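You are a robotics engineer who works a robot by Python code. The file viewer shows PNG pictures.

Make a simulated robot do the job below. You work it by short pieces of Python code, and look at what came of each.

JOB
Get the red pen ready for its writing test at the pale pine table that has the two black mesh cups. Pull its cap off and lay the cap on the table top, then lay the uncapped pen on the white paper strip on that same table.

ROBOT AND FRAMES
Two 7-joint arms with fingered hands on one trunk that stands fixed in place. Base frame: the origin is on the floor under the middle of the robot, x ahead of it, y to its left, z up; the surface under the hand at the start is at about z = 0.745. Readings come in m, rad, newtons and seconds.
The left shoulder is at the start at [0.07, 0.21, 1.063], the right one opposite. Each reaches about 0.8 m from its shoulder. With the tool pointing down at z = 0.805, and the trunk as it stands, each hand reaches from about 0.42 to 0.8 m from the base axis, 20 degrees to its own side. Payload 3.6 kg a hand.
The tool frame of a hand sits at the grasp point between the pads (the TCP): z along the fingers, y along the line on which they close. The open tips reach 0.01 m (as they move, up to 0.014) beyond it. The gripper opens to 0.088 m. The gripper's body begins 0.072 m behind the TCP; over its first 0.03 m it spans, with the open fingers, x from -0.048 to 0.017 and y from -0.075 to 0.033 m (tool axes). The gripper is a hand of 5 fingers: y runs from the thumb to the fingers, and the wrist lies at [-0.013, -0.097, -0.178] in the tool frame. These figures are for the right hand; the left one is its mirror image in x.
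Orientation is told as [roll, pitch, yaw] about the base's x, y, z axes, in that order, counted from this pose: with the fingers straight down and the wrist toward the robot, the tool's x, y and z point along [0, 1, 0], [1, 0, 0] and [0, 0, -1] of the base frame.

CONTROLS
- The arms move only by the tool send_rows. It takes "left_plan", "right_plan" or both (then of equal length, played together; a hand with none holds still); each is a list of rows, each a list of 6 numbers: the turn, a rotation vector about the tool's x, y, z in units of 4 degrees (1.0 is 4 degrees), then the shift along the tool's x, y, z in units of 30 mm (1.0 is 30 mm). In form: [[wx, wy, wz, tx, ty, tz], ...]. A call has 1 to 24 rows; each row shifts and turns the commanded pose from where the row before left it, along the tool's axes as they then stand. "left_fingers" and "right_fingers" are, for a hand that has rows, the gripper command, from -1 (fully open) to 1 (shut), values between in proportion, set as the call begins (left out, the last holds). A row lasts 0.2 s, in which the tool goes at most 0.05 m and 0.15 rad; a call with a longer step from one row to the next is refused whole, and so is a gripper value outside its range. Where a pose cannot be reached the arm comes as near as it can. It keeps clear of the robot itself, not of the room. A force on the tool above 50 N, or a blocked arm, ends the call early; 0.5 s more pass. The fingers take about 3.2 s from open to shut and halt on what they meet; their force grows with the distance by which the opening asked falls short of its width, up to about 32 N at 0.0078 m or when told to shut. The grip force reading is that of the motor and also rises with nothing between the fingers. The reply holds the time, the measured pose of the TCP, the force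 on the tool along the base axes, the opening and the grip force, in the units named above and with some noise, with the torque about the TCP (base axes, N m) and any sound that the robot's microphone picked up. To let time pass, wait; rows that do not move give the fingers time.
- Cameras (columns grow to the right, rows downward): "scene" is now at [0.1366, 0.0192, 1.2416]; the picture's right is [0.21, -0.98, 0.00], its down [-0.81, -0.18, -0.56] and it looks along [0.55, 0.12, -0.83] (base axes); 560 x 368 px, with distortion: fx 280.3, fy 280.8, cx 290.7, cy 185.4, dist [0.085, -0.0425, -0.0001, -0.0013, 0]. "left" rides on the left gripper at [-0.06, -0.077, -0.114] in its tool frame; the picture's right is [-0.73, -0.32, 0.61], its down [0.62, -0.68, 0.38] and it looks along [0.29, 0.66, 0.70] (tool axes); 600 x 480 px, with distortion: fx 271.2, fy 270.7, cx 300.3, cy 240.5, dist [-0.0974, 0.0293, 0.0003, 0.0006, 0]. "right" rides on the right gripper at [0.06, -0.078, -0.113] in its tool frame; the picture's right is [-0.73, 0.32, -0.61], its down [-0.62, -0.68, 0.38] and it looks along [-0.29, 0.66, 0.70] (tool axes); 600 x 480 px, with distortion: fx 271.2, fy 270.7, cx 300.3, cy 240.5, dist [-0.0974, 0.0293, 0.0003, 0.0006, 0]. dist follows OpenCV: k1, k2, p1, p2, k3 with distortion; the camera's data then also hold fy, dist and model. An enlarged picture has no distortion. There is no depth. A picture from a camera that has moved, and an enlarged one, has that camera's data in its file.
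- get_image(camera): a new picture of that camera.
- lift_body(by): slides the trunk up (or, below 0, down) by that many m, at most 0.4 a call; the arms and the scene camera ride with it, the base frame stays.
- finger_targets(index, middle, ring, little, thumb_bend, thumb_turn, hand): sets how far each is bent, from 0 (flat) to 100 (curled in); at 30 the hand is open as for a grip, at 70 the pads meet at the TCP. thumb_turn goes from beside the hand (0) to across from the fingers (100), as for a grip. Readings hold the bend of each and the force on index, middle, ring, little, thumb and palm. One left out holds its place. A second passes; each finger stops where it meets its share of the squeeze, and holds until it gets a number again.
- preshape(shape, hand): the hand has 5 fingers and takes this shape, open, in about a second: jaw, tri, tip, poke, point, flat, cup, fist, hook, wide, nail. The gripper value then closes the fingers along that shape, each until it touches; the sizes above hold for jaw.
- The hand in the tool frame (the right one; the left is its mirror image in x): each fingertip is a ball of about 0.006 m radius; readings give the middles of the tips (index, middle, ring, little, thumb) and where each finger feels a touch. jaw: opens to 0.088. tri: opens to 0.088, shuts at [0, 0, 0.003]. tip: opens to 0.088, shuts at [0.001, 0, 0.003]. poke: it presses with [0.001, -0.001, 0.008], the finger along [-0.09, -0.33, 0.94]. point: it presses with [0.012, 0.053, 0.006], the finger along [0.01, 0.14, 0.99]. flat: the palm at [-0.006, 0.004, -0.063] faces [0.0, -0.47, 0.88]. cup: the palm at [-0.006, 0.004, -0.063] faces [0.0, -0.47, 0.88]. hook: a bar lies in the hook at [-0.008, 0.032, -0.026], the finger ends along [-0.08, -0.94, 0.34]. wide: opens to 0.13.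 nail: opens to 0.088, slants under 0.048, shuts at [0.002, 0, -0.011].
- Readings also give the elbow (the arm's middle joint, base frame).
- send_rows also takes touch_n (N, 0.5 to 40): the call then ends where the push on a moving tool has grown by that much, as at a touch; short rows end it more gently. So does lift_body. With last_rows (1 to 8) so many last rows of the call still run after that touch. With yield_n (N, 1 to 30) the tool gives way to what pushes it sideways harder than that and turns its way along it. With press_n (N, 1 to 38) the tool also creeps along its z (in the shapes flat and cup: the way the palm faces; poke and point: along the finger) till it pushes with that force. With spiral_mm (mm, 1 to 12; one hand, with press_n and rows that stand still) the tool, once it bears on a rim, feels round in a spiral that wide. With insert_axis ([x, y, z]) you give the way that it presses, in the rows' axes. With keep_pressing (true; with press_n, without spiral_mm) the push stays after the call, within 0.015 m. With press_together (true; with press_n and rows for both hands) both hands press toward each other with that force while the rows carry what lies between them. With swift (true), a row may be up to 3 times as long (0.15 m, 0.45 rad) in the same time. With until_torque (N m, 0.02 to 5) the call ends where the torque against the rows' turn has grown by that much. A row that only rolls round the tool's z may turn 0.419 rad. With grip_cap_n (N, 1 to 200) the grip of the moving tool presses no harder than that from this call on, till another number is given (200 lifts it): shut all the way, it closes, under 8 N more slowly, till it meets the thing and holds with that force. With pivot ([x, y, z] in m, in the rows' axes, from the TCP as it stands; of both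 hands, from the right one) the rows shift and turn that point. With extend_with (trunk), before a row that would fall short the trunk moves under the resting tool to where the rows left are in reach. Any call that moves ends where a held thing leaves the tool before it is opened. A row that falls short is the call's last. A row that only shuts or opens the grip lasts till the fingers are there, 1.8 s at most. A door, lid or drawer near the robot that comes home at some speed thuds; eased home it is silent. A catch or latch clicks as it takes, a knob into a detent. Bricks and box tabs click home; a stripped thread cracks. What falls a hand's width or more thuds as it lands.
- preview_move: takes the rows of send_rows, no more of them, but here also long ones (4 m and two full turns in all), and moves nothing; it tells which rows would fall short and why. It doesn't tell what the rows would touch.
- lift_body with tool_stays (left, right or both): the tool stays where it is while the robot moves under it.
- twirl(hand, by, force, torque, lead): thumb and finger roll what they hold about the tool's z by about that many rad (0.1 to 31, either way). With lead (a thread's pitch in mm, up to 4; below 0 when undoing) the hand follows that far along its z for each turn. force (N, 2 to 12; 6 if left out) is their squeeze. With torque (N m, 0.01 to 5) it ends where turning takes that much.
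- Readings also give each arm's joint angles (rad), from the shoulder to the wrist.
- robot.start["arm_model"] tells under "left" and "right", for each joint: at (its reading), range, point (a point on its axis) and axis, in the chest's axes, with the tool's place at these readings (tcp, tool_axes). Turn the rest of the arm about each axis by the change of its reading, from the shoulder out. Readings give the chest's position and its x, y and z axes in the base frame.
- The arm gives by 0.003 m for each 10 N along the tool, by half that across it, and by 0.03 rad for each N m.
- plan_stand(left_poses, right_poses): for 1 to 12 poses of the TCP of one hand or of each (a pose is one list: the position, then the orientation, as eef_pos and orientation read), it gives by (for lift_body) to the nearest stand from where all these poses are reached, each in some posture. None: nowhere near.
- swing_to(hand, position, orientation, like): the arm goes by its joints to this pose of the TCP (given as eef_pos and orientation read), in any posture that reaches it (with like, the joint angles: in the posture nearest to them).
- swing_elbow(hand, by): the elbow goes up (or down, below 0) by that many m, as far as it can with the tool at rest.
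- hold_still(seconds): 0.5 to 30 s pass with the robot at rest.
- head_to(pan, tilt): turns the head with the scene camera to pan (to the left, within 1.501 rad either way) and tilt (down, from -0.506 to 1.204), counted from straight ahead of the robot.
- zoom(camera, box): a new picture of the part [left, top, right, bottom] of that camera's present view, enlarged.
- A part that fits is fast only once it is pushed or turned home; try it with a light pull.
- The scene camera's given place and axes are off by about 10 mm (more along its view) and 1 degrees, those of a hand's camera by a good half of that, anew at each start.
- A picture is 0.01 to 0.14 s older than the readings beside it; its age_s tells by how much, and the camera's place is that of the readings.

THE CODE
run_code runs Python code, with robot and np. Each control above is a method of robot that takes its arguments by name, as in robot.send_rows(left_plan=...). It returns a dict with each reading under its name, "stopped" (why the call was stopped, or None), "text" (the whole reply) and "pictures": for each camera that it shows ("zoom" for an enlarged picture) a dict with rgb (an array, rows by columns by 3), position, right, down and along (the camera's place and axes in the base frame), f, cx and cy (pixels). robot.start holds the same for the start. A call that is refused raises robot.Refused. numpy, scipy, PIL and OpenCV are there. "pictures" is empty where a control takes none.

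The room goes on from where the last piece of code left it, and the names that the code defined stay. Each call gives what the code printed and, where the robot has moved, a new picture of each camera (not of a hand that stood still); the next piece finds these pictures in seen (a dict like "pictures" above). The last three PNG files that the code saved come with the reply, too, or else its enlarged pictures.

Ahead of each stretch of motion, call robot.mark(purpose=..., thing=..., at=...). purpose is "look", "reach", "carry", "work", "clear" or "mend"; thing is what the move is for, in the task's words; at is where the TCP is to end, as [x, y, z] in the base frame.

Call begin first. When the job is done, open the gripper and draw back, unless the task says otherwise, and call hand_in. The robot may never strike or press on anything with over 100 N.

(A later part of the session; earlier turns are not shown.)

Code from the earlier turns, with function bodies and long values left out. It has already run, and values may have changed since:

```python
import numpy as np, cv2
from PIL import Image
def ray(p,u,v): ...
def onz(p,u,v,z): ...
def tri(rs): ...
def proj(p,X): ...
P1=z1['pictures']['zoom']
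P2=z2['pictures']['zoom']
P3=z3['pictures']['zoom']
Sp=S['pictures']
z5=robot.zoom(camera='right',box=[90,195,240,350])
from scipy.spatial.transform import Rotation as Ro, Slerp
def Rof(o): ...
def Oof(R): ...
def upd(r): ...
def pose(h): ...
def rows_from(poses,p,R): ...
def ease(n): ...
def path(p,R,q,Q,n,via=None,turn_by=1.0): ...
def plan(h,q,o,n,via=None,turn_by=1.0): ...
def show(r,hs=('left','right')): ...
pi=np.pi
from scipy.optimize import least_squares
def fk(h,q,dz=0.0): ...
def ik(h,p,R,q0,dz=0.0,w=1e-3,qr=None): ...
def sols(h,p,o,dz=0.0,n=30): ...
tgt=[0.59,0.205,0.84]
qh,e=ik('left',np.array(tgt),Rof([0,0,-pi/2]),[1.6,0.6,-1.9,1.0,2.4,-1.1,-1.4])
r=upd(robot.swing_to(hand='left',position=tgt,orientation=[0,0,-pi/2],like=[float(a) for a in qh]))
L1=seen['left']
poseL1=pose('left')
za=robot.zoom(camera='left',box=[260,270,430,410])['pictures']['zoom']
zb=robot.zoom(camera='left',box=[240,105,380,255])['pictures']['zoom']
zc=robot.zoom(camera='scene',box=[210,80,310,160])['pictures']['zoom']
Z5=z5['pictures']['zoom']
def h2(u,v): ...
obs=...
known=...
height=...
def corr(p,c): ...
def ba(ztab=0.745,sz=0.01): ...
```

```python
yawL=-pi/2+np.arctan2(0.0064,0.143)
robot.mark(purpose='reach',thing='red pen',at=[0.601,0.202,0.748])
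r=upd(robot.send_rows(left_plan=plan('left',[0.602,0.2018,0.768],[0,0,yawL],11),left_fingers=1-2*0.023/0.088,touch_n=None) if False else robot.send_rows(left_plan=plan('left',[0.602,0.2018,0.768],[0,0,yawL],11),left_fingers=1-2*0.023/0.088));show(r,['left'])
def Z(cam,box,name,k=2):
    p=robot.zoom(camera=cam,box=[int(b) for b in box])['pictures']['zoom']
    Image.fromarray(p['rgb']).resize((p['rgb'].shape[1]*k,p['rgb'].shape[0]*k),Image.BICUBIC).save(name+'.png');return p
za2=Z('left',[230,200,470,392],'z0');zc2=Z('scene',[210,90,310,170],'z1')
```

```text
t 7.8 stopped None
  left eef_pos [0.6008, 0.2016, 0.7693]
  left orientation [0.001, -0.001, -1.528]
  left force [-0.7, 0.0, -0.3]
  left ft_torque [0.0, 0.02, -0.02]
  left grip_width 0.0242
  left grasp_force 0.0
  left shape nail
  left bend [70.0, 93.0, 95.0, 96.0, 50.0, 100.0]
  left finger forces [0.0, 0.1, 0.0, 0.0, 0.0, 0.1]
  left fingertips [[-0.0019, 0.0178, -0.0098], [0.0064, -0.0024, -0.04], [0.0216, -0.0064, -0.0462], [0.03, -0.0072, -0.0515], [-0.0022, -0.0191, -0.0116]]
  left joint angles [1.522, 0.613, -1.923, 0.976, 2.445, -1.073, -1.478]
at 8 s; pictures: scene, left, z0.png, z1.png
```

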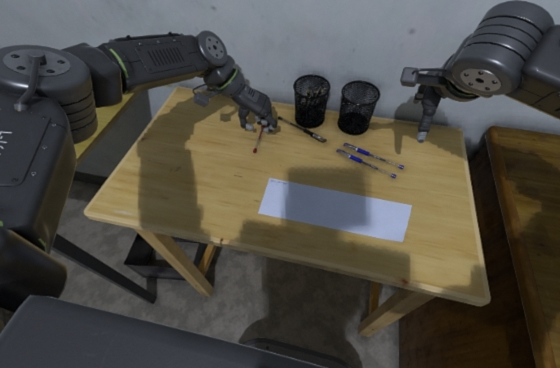

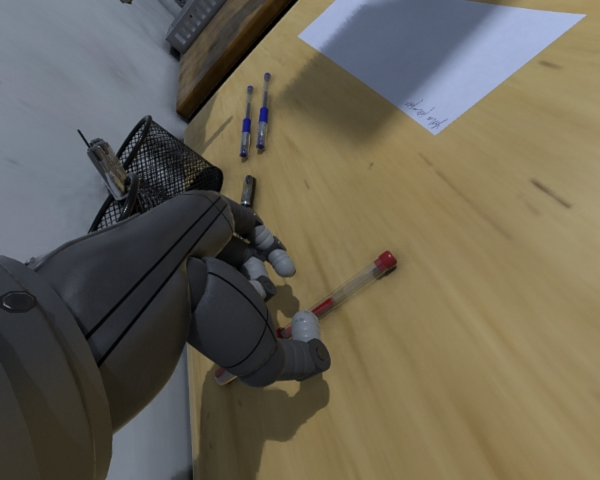

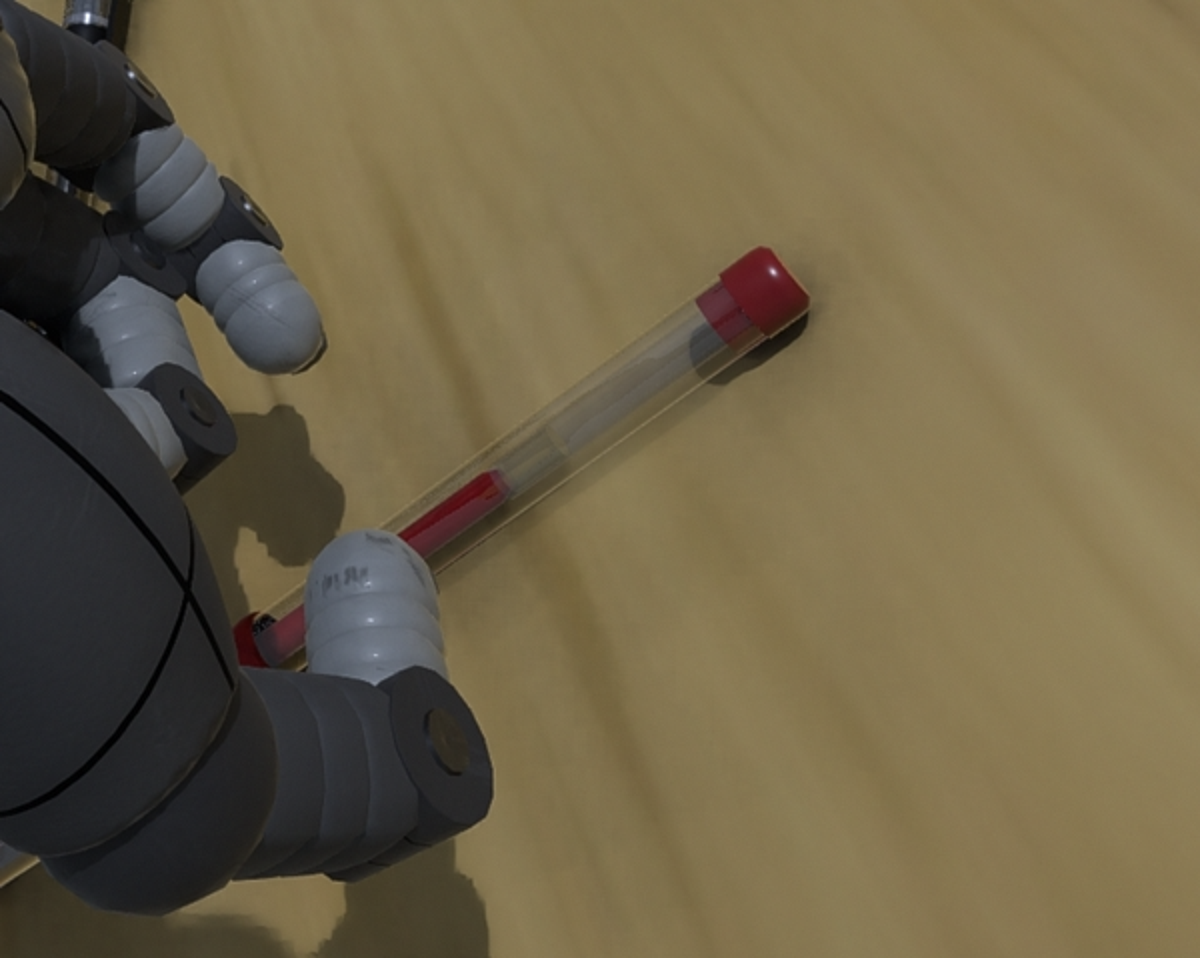

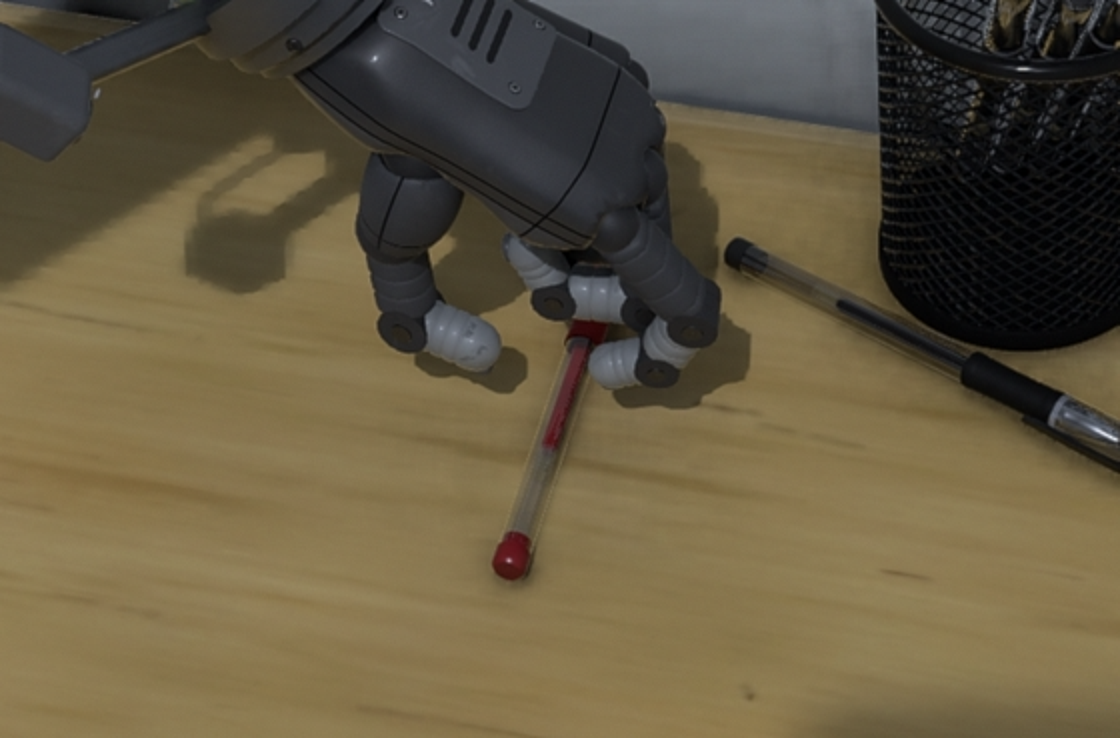

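```python
L2=seen['left'];pL,RL=pose('left')
known['th2']=pL+RL@np.array([-0.002,-0.0187,-0.0112]);known['ix2']=pL+RL@np.array([-0.002,0.018,-0.0102])
obs+=[('tail','left',za2,h2(764,291),1.5),('ink','left',za2,h2(498,485),2),('grip','left',za2,h2(272,647),4),
('th2','left',za2,h2(371,590),4),('ix2','left',za2,h2(279,330),3),('th2','scene',zc2,h2(476,347),2),('ix2','scene',zc2,h2(611,367),2),
('tail','scene',zc2,h2(511,558),1.5),('ink','scene',zc2,h2(550,446),2),('pFL','left',L2,(436,135),1),('pNL','left',L2,(586,15),1),('pFR','left',L2,(297,36),1)]
CC,XX,zt=ba()
for n in ['tail','ink','grip','capend']: print(n,RL.T@(XX[n]-pL))
# barrel width
pc=corr(za2,CC['left']);a=ray(pc,*h2(590,372))[1];b=ray(pc,*h2(632,437))[1];print('dia',np.linalg.norm(a-b)*np.linalg.norm(pc['position']-(XX['ink']*.6+XX['tail']*.4)))
```

```text
cost 17.228115273631875 ztab 0.7453639985939494 0.0010630995371472148
{'scene': array([ 0.0028, -0.0012, -0.0351,  0.0082, -0.0024, -0.007 ]), 'left': array([-0.0033, -0.0051, -0.002 , -0.0048,  0.0044, -0.0074]), 'right': array([ 0.002 ,  0.004 ,  0.0085, -0.0026,  0.0028, -0.0014])}
tail [0.5531 0.1995 0.7504] [0.0006 0.0006]
ink [0.5938 0.2015 0.7506] [0.0007 0.0006]
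grip [0.633  0.2032 0.7508] [0.0009 0.0008]
capend [0.6985 0.2064 0.7512] [0.0014 0.0012]
pFL [0.4847 0.1436 0.7454] [0.0008 0.0009]
pNL [0.3908 0.1425 0.7454] [0.0012 0.0011]
pNR [ 0.3912 -0.1554  0.7454] [0.0021 0.0028]
pFR [ 0.4838 -0.1736  0.7454] [0.0017 0.0027]
b1t [ 0.5815 -0.151   0.7504] [0.0015 0.0026]
b2t [ 0.5508 -0.1345  0.7504] [0.0014 0.0024]
b1c [ 0.6236 -0.0108  0.7512] [0.0013 0.0019]
b2c [0.5995 0.0033 0.7512] [0.0012 0.0018]
2.9251476476365617
tail [-0.0478 -0.      0.0189]
ink [-0.0071 -0.0002  0.0187]
grip [ 0.0322 -0.0002  0.0186]
capend [ 0.0978 -0.0007  0.0182]
dia 0.009132829054739012
at 8 s; pictures: none, as the robot has not moved
```

```python
robot.mark(purpose='reach',thing='red pen',at=[0.604,0.2016,0.741])
r=upd(robot.send_rows(left_plan=plan('left',[0.604,0.2016,0.7455],[0,0,yawL],5),touch_n=3));show(r,['left'])
r=upd(robot.send_rows(left_plan=[[0]*6]*4,press_n=3));print(r['text'][:1200])
za3=Z('left',[230,200,470,392],'z0');zc3=Z('scene',[210,90,310,170],'z1')
```

```text
t 9.4 stopped None
  left eef_pos [0.6038, 0.2026, 0.7448]
  left orientation [-0.001, -0.001, -1.528]
  left force [0.3, 0.3, 0.3]
  left ft_torque [0.01, 0.03, -0.02]
  left grip_width 0.0242
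  left grasp_force 0.1
  left shape nail
  left bend [70.0, 93.0, 95.0, 96.0, 50.0, 100.0]
  left finger forces [0.0, 0.1, 0.0, 0.1, 0.0, 0.0]
  left fingertips [[-0.0019, 0.0178, -0.0098], [0.0064, -0.0024, -0.04], [0.0216, -0.0064, -0.0462], [0.03, -0.0072, -0.0515], [-0.0022, -0.0191, -0.0116]]
  left joint angles [1.459, 0.574, -1.899, 0.894, 2.445, -1.075, -1.524]
t: 10.6
left_eef_pos: [0.6047, 0.2001, 0.7394]
left_orientation: [0.001, -0.001, -1.528]
left_force: [-0.4, 0.5, 0.6]
left_mean force: [0.04, 0.06, -0.36]
left_ft_torque: [0.0, 0.02, 0.03]
left_grip_width: 0.0242
left_grasp_force: 0.1
left_shape: nail
left_bend: [70.0, 93.0, 95.0, 96.0, 50.0, 100.0]
left_finger forces: [0.4, 0.0, 0.0, 0.1, 0.0, 0.1]
left_fingertips: [[-0.0016, 0.018, -0.0107], [0.0064, -0.0024, -0.04], [0.0216, -0.0064, -0.0462], [0.03, -0.0072, -0.0515], [-0.0022, -0.0191, -0.0116]]
left_touch: [[-0.0053, 0.0155, -0.0036], -, -, -, -]
left_joint angles: [1.449, 0.567, -1.894, 0.881, 2.443, -1.075, -1.532]
left_elbow: [0.3384, 0.3507, 1.0201]
right_eef_pos: [0.5543, -0.1273, 0.9187]
right_orientation: [-0.001, 0.002, 0.0]
right_force: [0.1, 0.0, -0.1]
right_mean force: [0.12, -0.04, -0.13]
right_ft_torque: [-0.02, 0.0, 0.01]
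right_grip_width: 0.0877
right_grasp_force: 0.1
right_shape: jaw
right_bend: [30.0, 30.0, 30.0, 30.0, 30.0, 97.0]
right_finger forces: [0.0, 0.0, 0.0, 0.0, 0.0, 0.1]
right_fingertips: [[0.0049, 0.0494, 0.002], [-0.0086, 0.0506, 0.0031], [-0.0235, 0.0499, -0.0002], [-0.0356, 0.0484, -0.016], [-0.0001, -0.0501, 0.0008]]
right_joint angles: [1.588
at 11 s; pictures: scene, left, z0.png, z1.png
```

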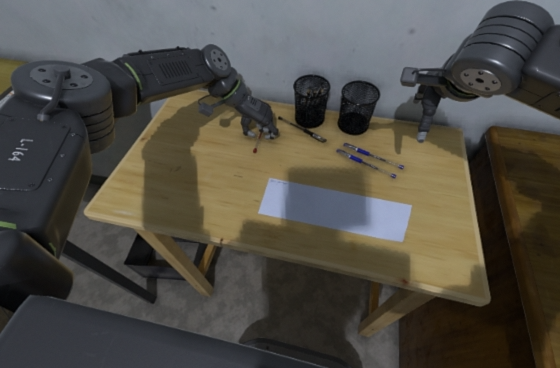

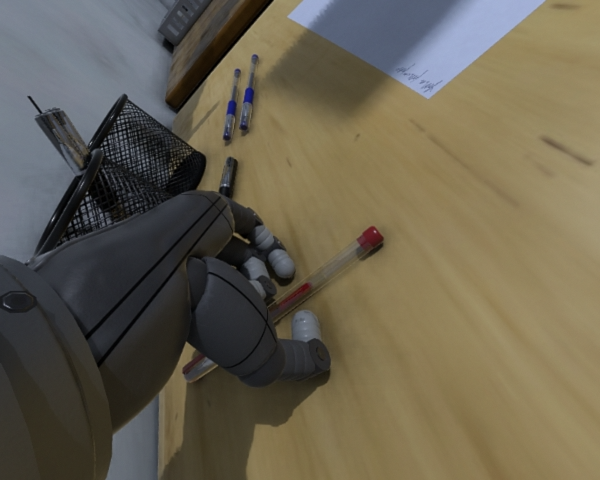

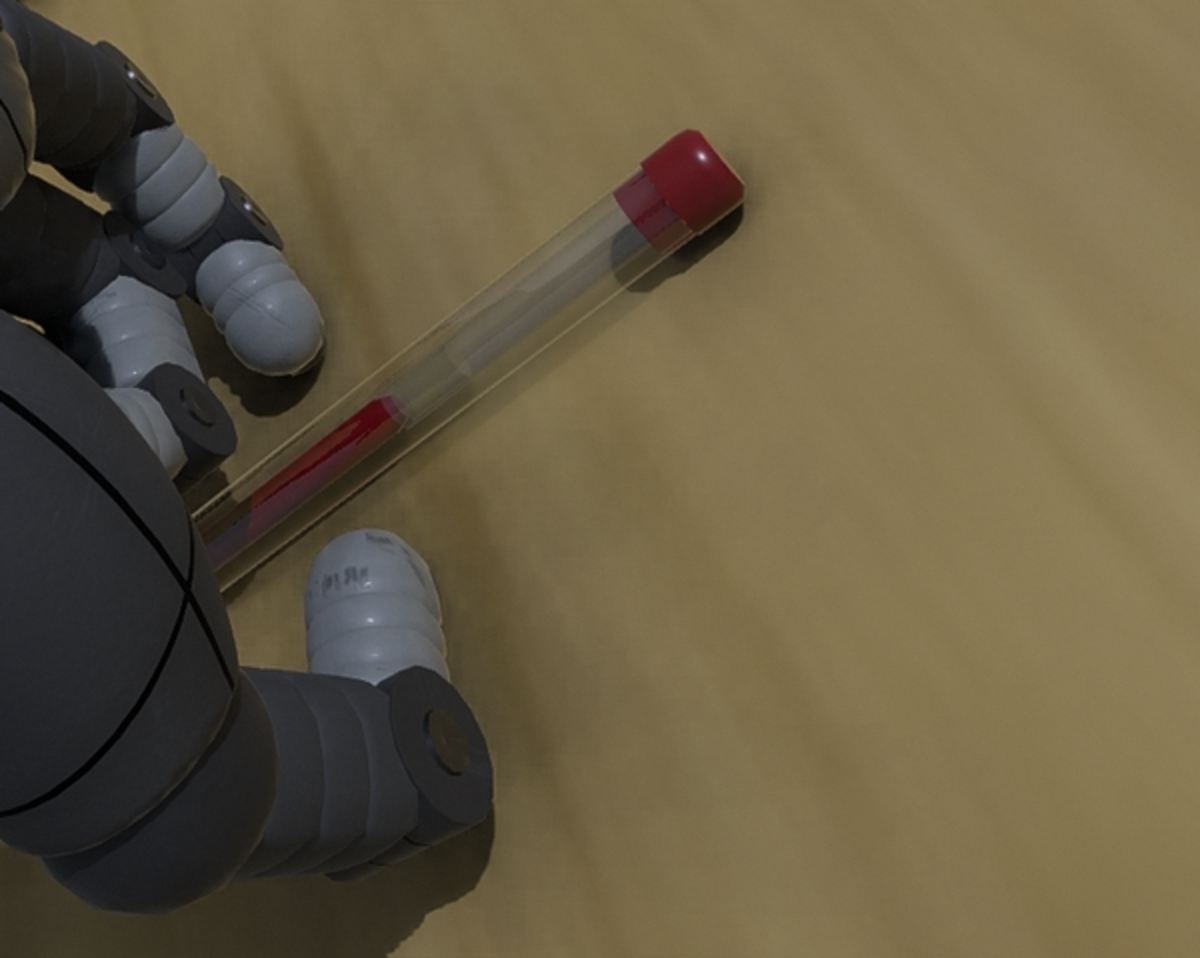

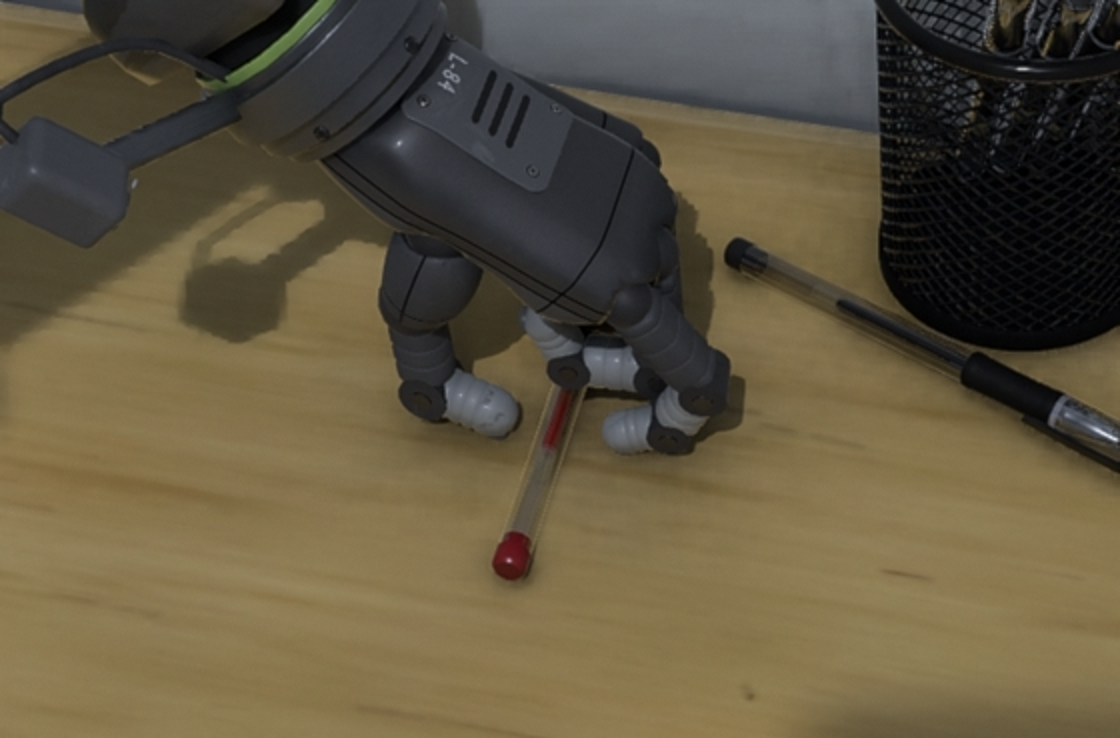

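```python
robot.mark(purpose='reach',thing='red pen',at=[0.604,0.2012,0.738])
r=upd(robot.send_rows(left_plan=[[0,0,0,0,-0.02,0]]+[[0]*6]*3,press_n=3));show(r,['left']);print(r.get('left_touch'),r.get('left_mean force'))
r=upd(robot.send_rows(left_plan=[[0]*6]*5,left_fingers=1,grip_cap_n=5,press_n=3));show(r,['left']);print(r.get('left_touch'),r.get('left_mean force'))
za3=Z('left',[170,200,410,392],'z0');zc3=Z('scene',[220,105,290,160],'z1')
```

```text
t 11.6 stopped None
  left eef_pos [0.6044, 0.2003, 0.7389]
  left orientation [0.001, -0.002, -1.528]
  left force [-0.2, -1.0, 3.3]
  left ft_torque [-0.04, 0.03, 0.01]
  left grip_width 0.0227
  left grasp_force 0.1
  left shape nail
  left bend [71.0, 93.0, 95.0, 96.0, 50.0, 100.0]
  left finger forces [2.9, 0.0, 0.1, 0.0, 0.1, 0.1]
  left fingertips [[-0.0016, 0.0172, -0.0103], [0.0064, -0.0024, -0.04], [0.0216, -0.0064, -0.0462], [0.03, -0.0072, -0.0515], [-0.0014, -0.0189, -0.0105]]
  left joint angles [1.445, 0.567, -1.892, 0.878, 2.443, -1.077, -1.536]
[[-0.0047, 0.0137, -0.0046], None, None, None, None] [-0.64, -0.22, 2.75]
t 14.1 stopped None
  left eef_pos [0.6046, 0.2011, 0.7381]
  left orientation [0.001, -0.002, -1.528]
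  left force [-0.8, 1.3, 4.4]
  left ft_torque [-0.04, 0.02, 0.0]
  left grip_width 0.0059
  left grasp_force 5.6
  left shape nail
  left bend [75.0, 99.0, 100.0, 100.0, 50.0, 100.0]
  left finger forces [7.8, 0.1, 0.0, 0.0, 5.4, 0.1]
  left fingertips [[-0.0031, 0.0058, -0.0111], [0.0063, -0.0018, -0.048], [0.0209, -0.0045, -0.0526], [0.0312, -0.0062, -0.0576], [-0.0022, -0.01, -0.012]]
  left joint angles [1.443, 0.565, -1.89, 0.876, 2.443, -1.077, -1.536]
[[-0.0033, 0.0057, -0.0094], None, None, None, [-0.0019, -0.0059, -0.0109]] [0.38, -0.07, 2.56]
at 14 s; pictures: scene, left, z0.png, z1.png
```

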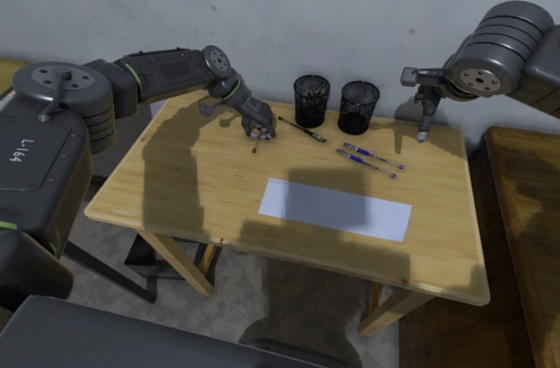

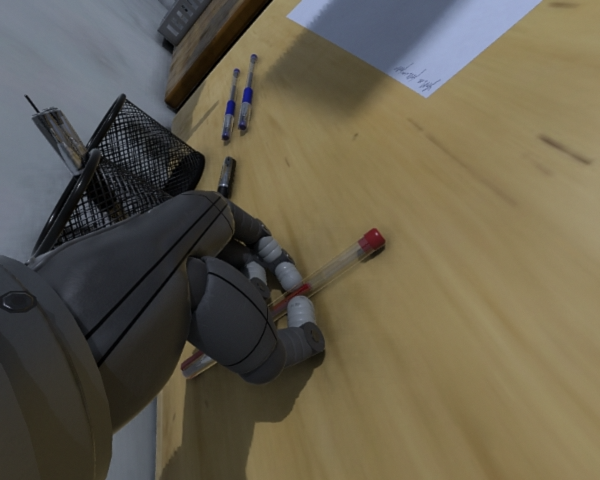

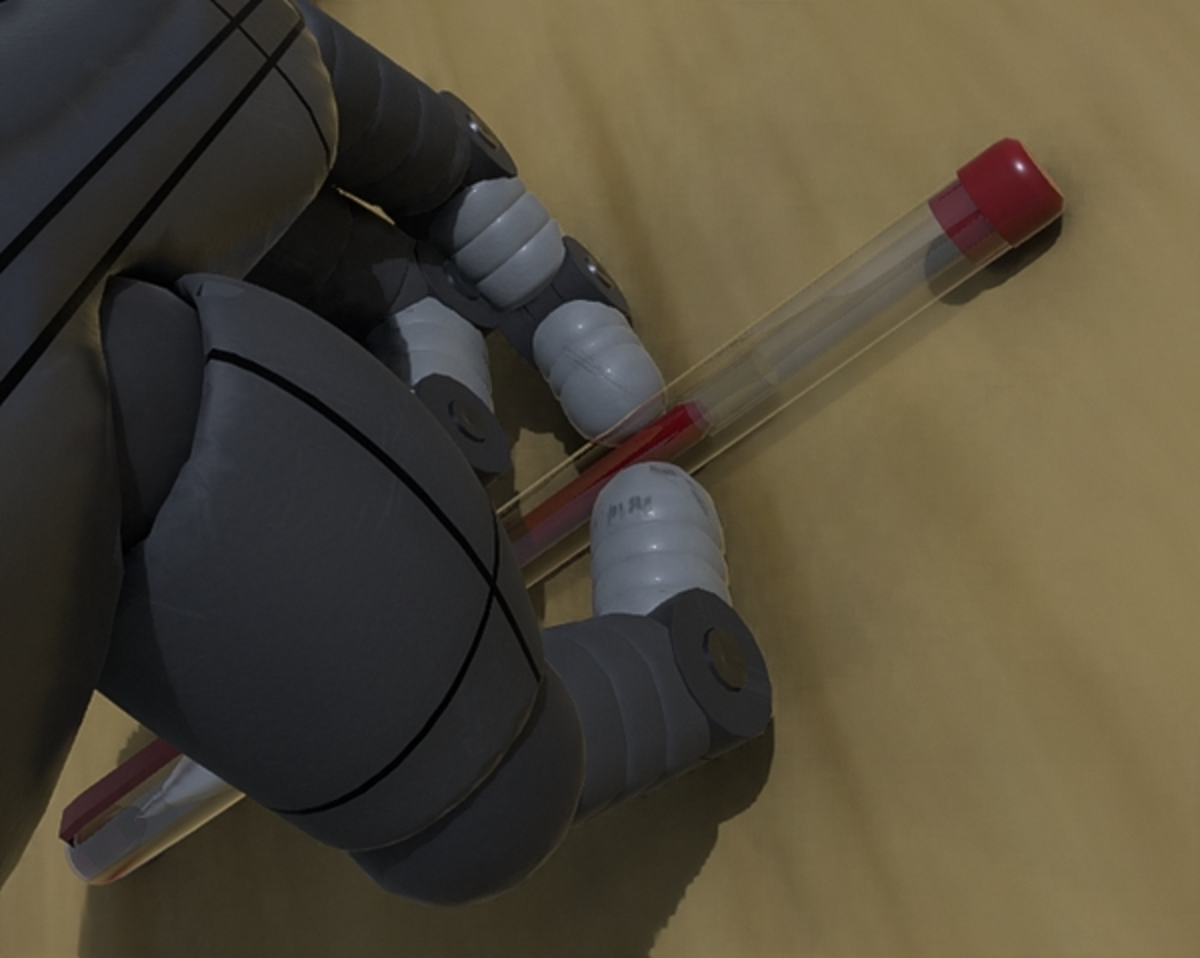

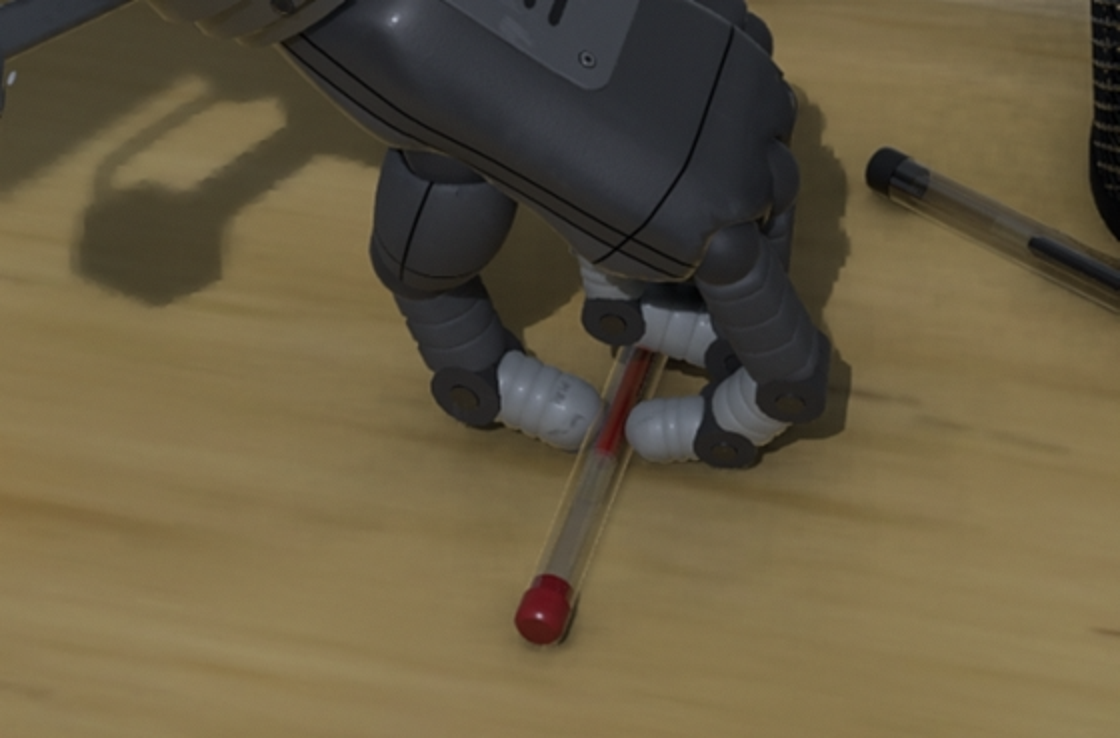

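```python
robot.mark(purpose='carry',thing='red pen',at=[0.604,0.201,0.77])
r=upd(robot.send_rows(left_plan=[[0,0,0,0,0,-0.004/0.03]]+[[0,0,0,0,0,-0.008/0.03]]*3,left_fingers=1,grip_cap_n=8));show(r,['left']);print(r.get('left_touch'))
za3=Z('left',[170,200,410,392],'z0');zc3=Z('scene',[215,95,295,160],'z1')
```

```text
t 15.4 stopped None
  left eef_pos [0.6051, 0.2018, 0.7661]
  left orientation [0.001, -0.001, -1.528]
  left force [-0.1, 0.6, -0.9]
  left ft_torque [-0.01, 0.0, 0.03]
  left grip_width 0.0045
  left grasp_force 8.5
  left shape nail
  left bend [75.0, 100.0, 100.0, 100.0, 50.0, 100.0]
  left finger forces [6.3, 0.0, 0.1, 0.0, 6.0, 0.0]
  left fingertips [[-0.004, 0.0061, -0.0108], [0.0069, -0.0022, -0.0483], [0.0214, -0.0035, -0.0543], [0.0306, -0.0044, -0.0586], [-0.0014, -0.0105, -0.0118]]
  left joint angles [1.496, 0.6, -1.881, 0.942, 2.416, -1.093, -1.478]
[[-0.0031, 0.0024, -0.0104], None, None, None, [-0.0029, -0.0059, -0.0114]]
at 15 s; pictures: scene, left, z0.png, z1.png
```

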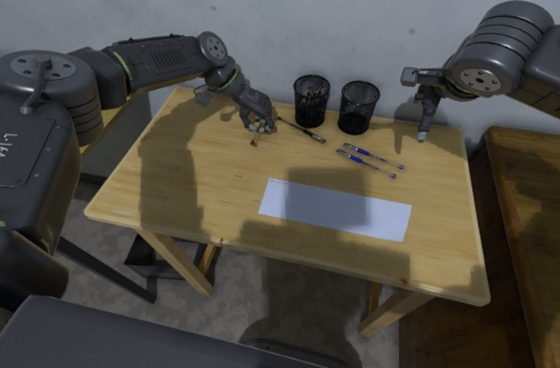

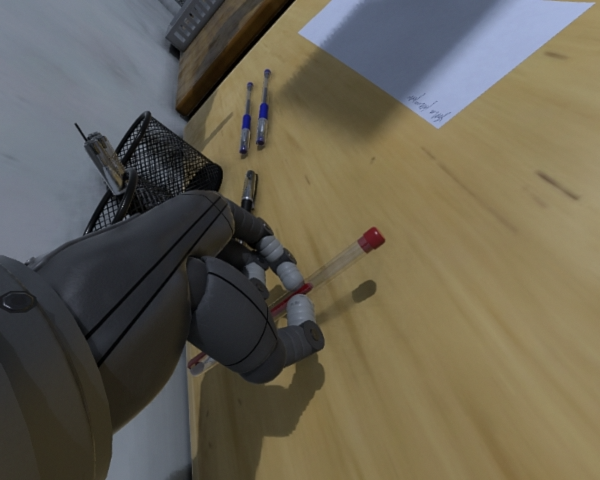

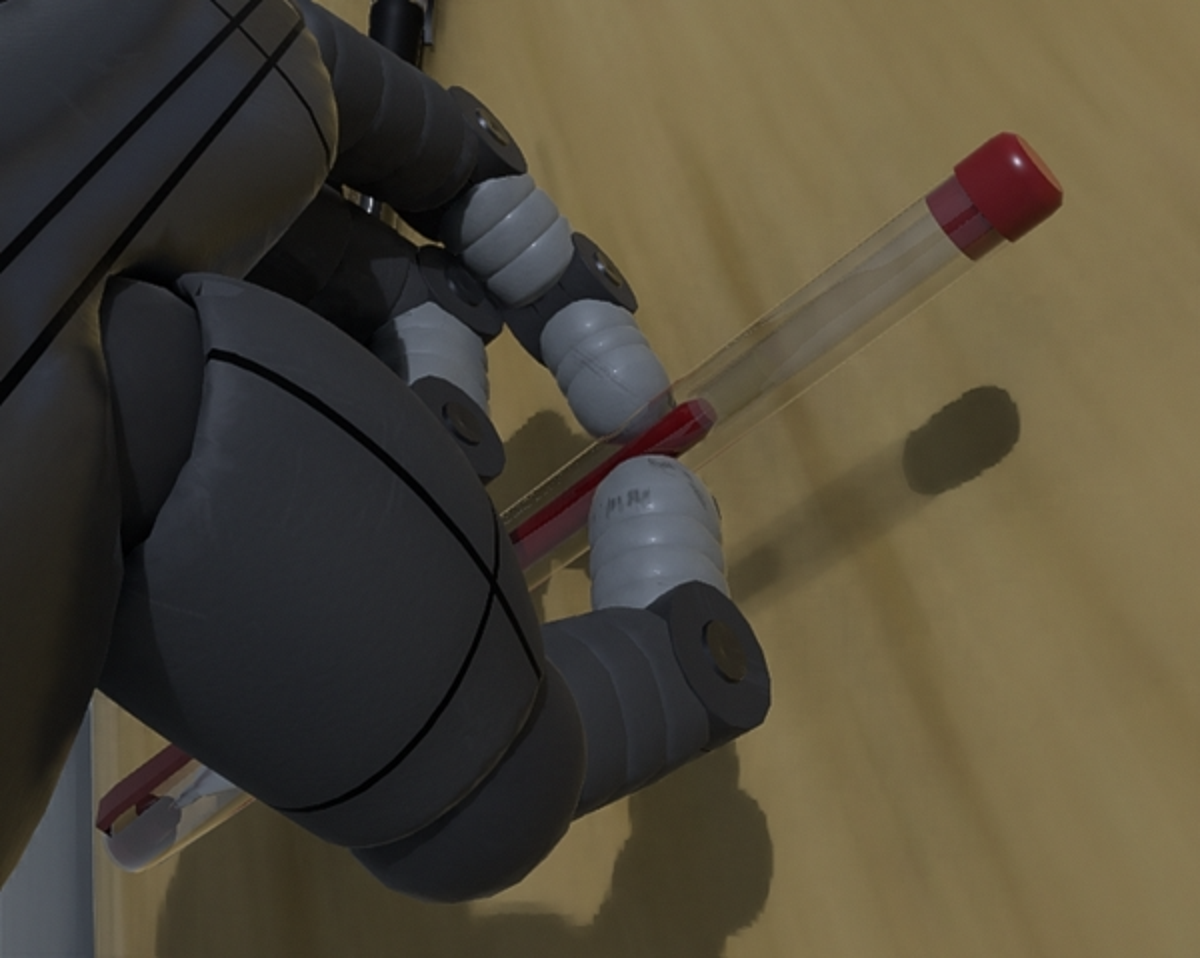

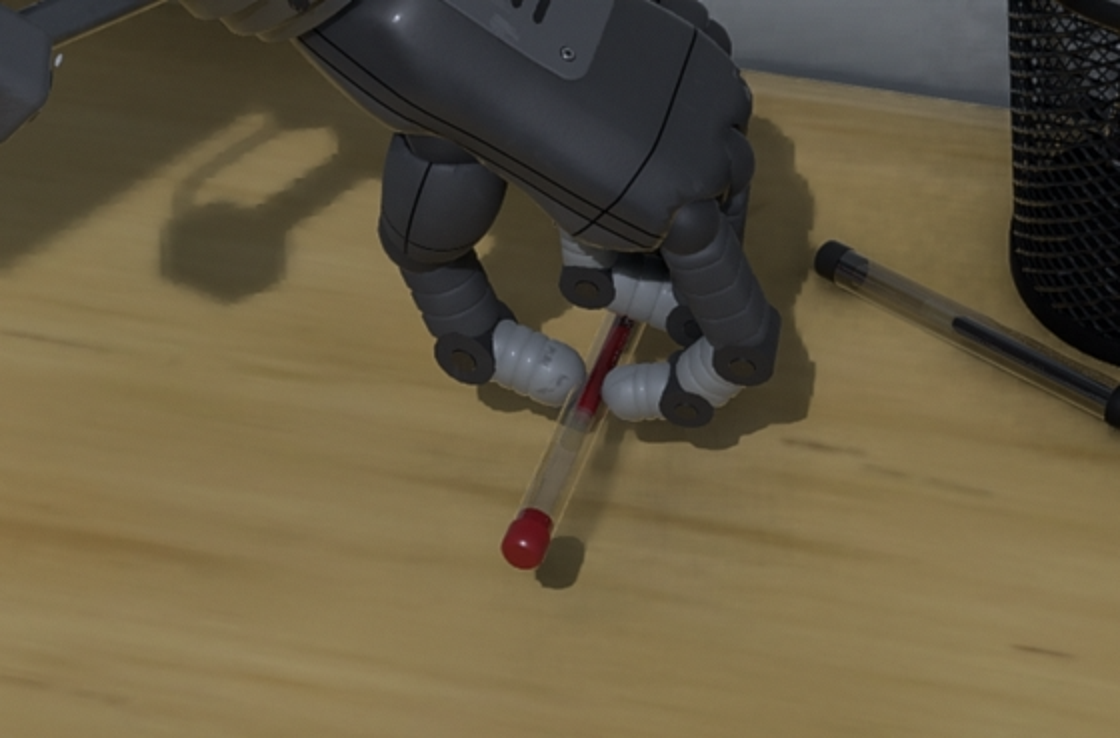

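```python
pL,RL=pose('left');A=corr(za3,CC['left']);B=corr(zc3,CC['scene'])
T={}
for n,a,b in [('tail',(1008,186),(526,541)),('ink',(703,413),(589,410))]:
    x,e=tri([ray(A,*h2(*a)),ray(B,*h2(*b))]);T[n]=RL.T@(x-pL);print(n,T[n],e)
o,d=ray(A,*h2(124,842));o=RL.T@(o-pL);d=RL.T@d
ts=np.linspace(0.1,0.3,2001);pts=o+ts[:,None]*d;i=np.argmin(abs(np.linalg.norm(pts-T['tail'],axis=1)-0.1455)+(ts<0.15));print('capend',pts[i],(pts[i]-T['tail'])/0.1455,(T['ink']-T['tail'])/np.linalg.norm(T['ink']-T['tail']))
lp=plan('left',[0.45,0.09,0.795],[0,0,yawL],14,via=[[0.56,0.195,0.80]])
rp=plan('right',[0.535,0.08,0.85],[0,0,pi/2-0.03],14,via=[[0.545,0.0,0.91]])
print(np.abs(np.array(rp)).max(0))
print(robot.preview_move(left_plan=lp,right_plan=rp)['text'])
```

```text
tail [-0.052  -0.0035 -0.0123] [np.float64(0.00025808037344666676), np.float64(0.00025808037344658745)]
ink [-0.0111 -0.0009 -0.01  ] [np.float64(0.0004008852987628832), np.float64(0.0004008852987626083)]
capend [ 0.0933  0.0023 -0.0074] [0.9985 0.0393 0.0334] [0.9965 0.0631 0.0554]
[0.003  0.001  1.9625 0.6015 0.4155 0.2501]
every row is in reach
left fingertips at the last pose, as now bent (base frame): [[0.446, 0.084, 0.806], [0.457, 0.092, 0.844], [0.471, 0.095, 0.85], [0.481, 0.095, 0.854], [0.447, 0.1, 0.807]]
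right fingertips at the last pose, as now bent (base frame): [[0.53, 0.129, 0.849], [0.544, 0.129, 0.848], [0.558, 0.129, 0.851], [0.571, 0.127, 0.867], [0.532, 0.03, 0.85]]
at 15 s; pictures: scene
```

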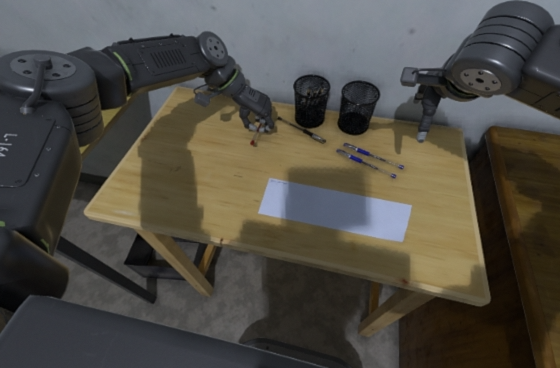

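```python
from scipy.spatial.distance import cdist
def cloud(h,ymax=0.05):
    g=[[x,y,z] for x in np.linspace(-0.048,0.02,8) for y in np.linspace(-0.05,ymax,11) for z in np.linspace(-0.109,0.009,12)]
    g+=[[0.06+a,-0.078+b,-0.113+c] for a in(-.02,0,.03) for b in(-.03,0,.02) for c in(-.03,0,.02)]
    g=np.array(g)
    if h=='left': g[:,0]*=-1
    return g
def clear(pl,pr,pen=True):
    cl=cloud('left');cr=cloud('right',0.06)
    if pen: cl=np.r_[cl,[[x,0,-0.01] for x in np.linspace(-0.055,0.095,16)]]
    return [round(cdist(a+cl@A.T,b+cr@B.T).min(),3) for (a,A),(b,B) in zip(pl,pr)]
pl=path(*pose('left'),[0.45,0.085,0.795],Rof([0,0,yawL]),16,via=[[0.56,0.2,0.80],[0.45,0.17,0.795]])
pr=path(*pose('right'),[0.542,0.08,0.84],Rof([0,0,pi/2]),16,via=[[0.555,-0.06,0.915],[0.555,0.05,0.89]])
print(clear(pl,pr))
lp=rows_from(pl,*pose('left'));rp=rows_from(pr,*pose('right'))
print(robot.preview_move(left_plan=lp,right_plan=rp)['text'])
Cs=corr(Sp['scene'],CC['scene']);Lc=corr(Sp['left'],CC['left'])
print('cup1 rim centre',tri([ray(Cs,311.5,86),ray(Lc,451,90)]),'cup2',tri([ray(Cs,360,93),ray(Lc,527,26)]))
```

```text
[np.float64(0.244), np.float64(0.235), np.float64(0.216), np.float64(0.193), np.float64(0.168), np.float64(0.14), np.float64(0.111), np.float64(0.083), np.float64(0.057), np.float64(0.038), np.float64(0.029), np.float64(0.024), np.float64(0.021), np.float64(0.021), np.float64(0.022), np.float64(0.022)]
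every row is in reach
left fingertips at the last pose, as now bent (base frame): [[0.446, 0.079, 0.806], [0.457, 0.088, 0.844], [0.471, 0.09, 0.85], [0.481, 0.091, 0.854], [0.447, 0.095, 0.807]]
right fingertips at the last pose, as now bent (base frame): [[0.535, 0.129, 0.839], [0.549, 0.13, 0.838], [0.563, 0.13, 0.841], [0.576, 0.128, 0.857], [0.54, 0.03, 0.84]]
cup1 rim centre (array([0.6972, 0.0912, 0.8501]), [np.float64(0.00018123977557368072), np.float64(0.00018123977557344084)]) cup2 (array([ 0.696 , -0.0239,  0.8497]), [np.float64(6.0429777822108304e-05), np.float64(6.042977782232386e-05)])
at 15 s; pictures: scene
```

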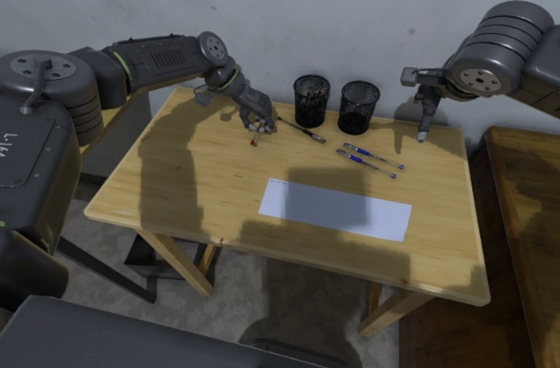

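```python
robot.mark(purpose='reach',thing="red pen's cap",at=[0.527,0.087,0.804])
r=upd(robot.preshape(shape='tri',hand='right'))
r=upd(robot.send_rows(left_plan=lp,right_plan=rp,right_fingers=1-2*0.032/0.088));show(r);print(r.get('left_touch'))
za4=Z('left',[130,200,410,424],'z0');zr4=Z('right',[130,180,410,404],'z1');zc4=Z('scene',[240,100,380,220],'z2')
```

```text
t 20.7 stopped None
  left eef_pos [0.4498, 0.0851, 0.7949]
  left orientation [0.001, -0.001, -1.528]
  left force [-0.9, -0.3, 0.3]
  left ft_torque [-0.02, 0.01, -0.03]
  left grip_width 0.0039
  left grasp_force 7.9
  left shape nail
  left bend [75.0, 100.0, 100.0, 100.0, 50.0, 100.0]
  left finger forces [7.3, 0.0, 0.1, 0.1, 7.5, 0.0]
  left fingertips [[-0.0034, 0.0064, -0.0111], [0.0069, -0.0022, -0.0483], [0.0214, -0.0035, -0.0543], [0.0306, -0.0044, -0.0586], [-0.0031, -0.0111, -0.0114]]
  left joint angles [1.78, 0.759, -2.129, 1.901, 2.058, -0.585, -0.756]
  right eef_pos [0.5412, 0.0814, 0.8402]
  right orientation [-0.003, -0.005, 1.569]
  right force [0.2, -0.3, -0.3]
  right ft_torque [-0.04, 0.0, 0.0]
  right grip_width 0.0318
  right grasp_force 0.2
  right shape tri
  right bend [56.0, 56.0, 95.0, 96.0, 55.0, 100.0]
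  right finger forces [0.1, 0.1, 0.0, 0.1, 0.0, 0.0]
  right fingertips [[0.0065, 0.0218, 0.0031], [-0.0072, 0.0221, 0.0034], [-0.0216, -0.0058, -0.0463], [-0.0315, -0.0069, -0.0515], [0.0011, -0.0231, 0.0024]]
  right joint angles [1.41, 0.227, -1.452, 1.258, 1.765, -1.052, -0.646]
[[-0.0014, 0.0027, -0.0074], None, None, None, [-0.0025, -0.0064, -0.0083]]
at 21 s; pictures: scene, right, left, z0.png, z1.png, z2.png
```

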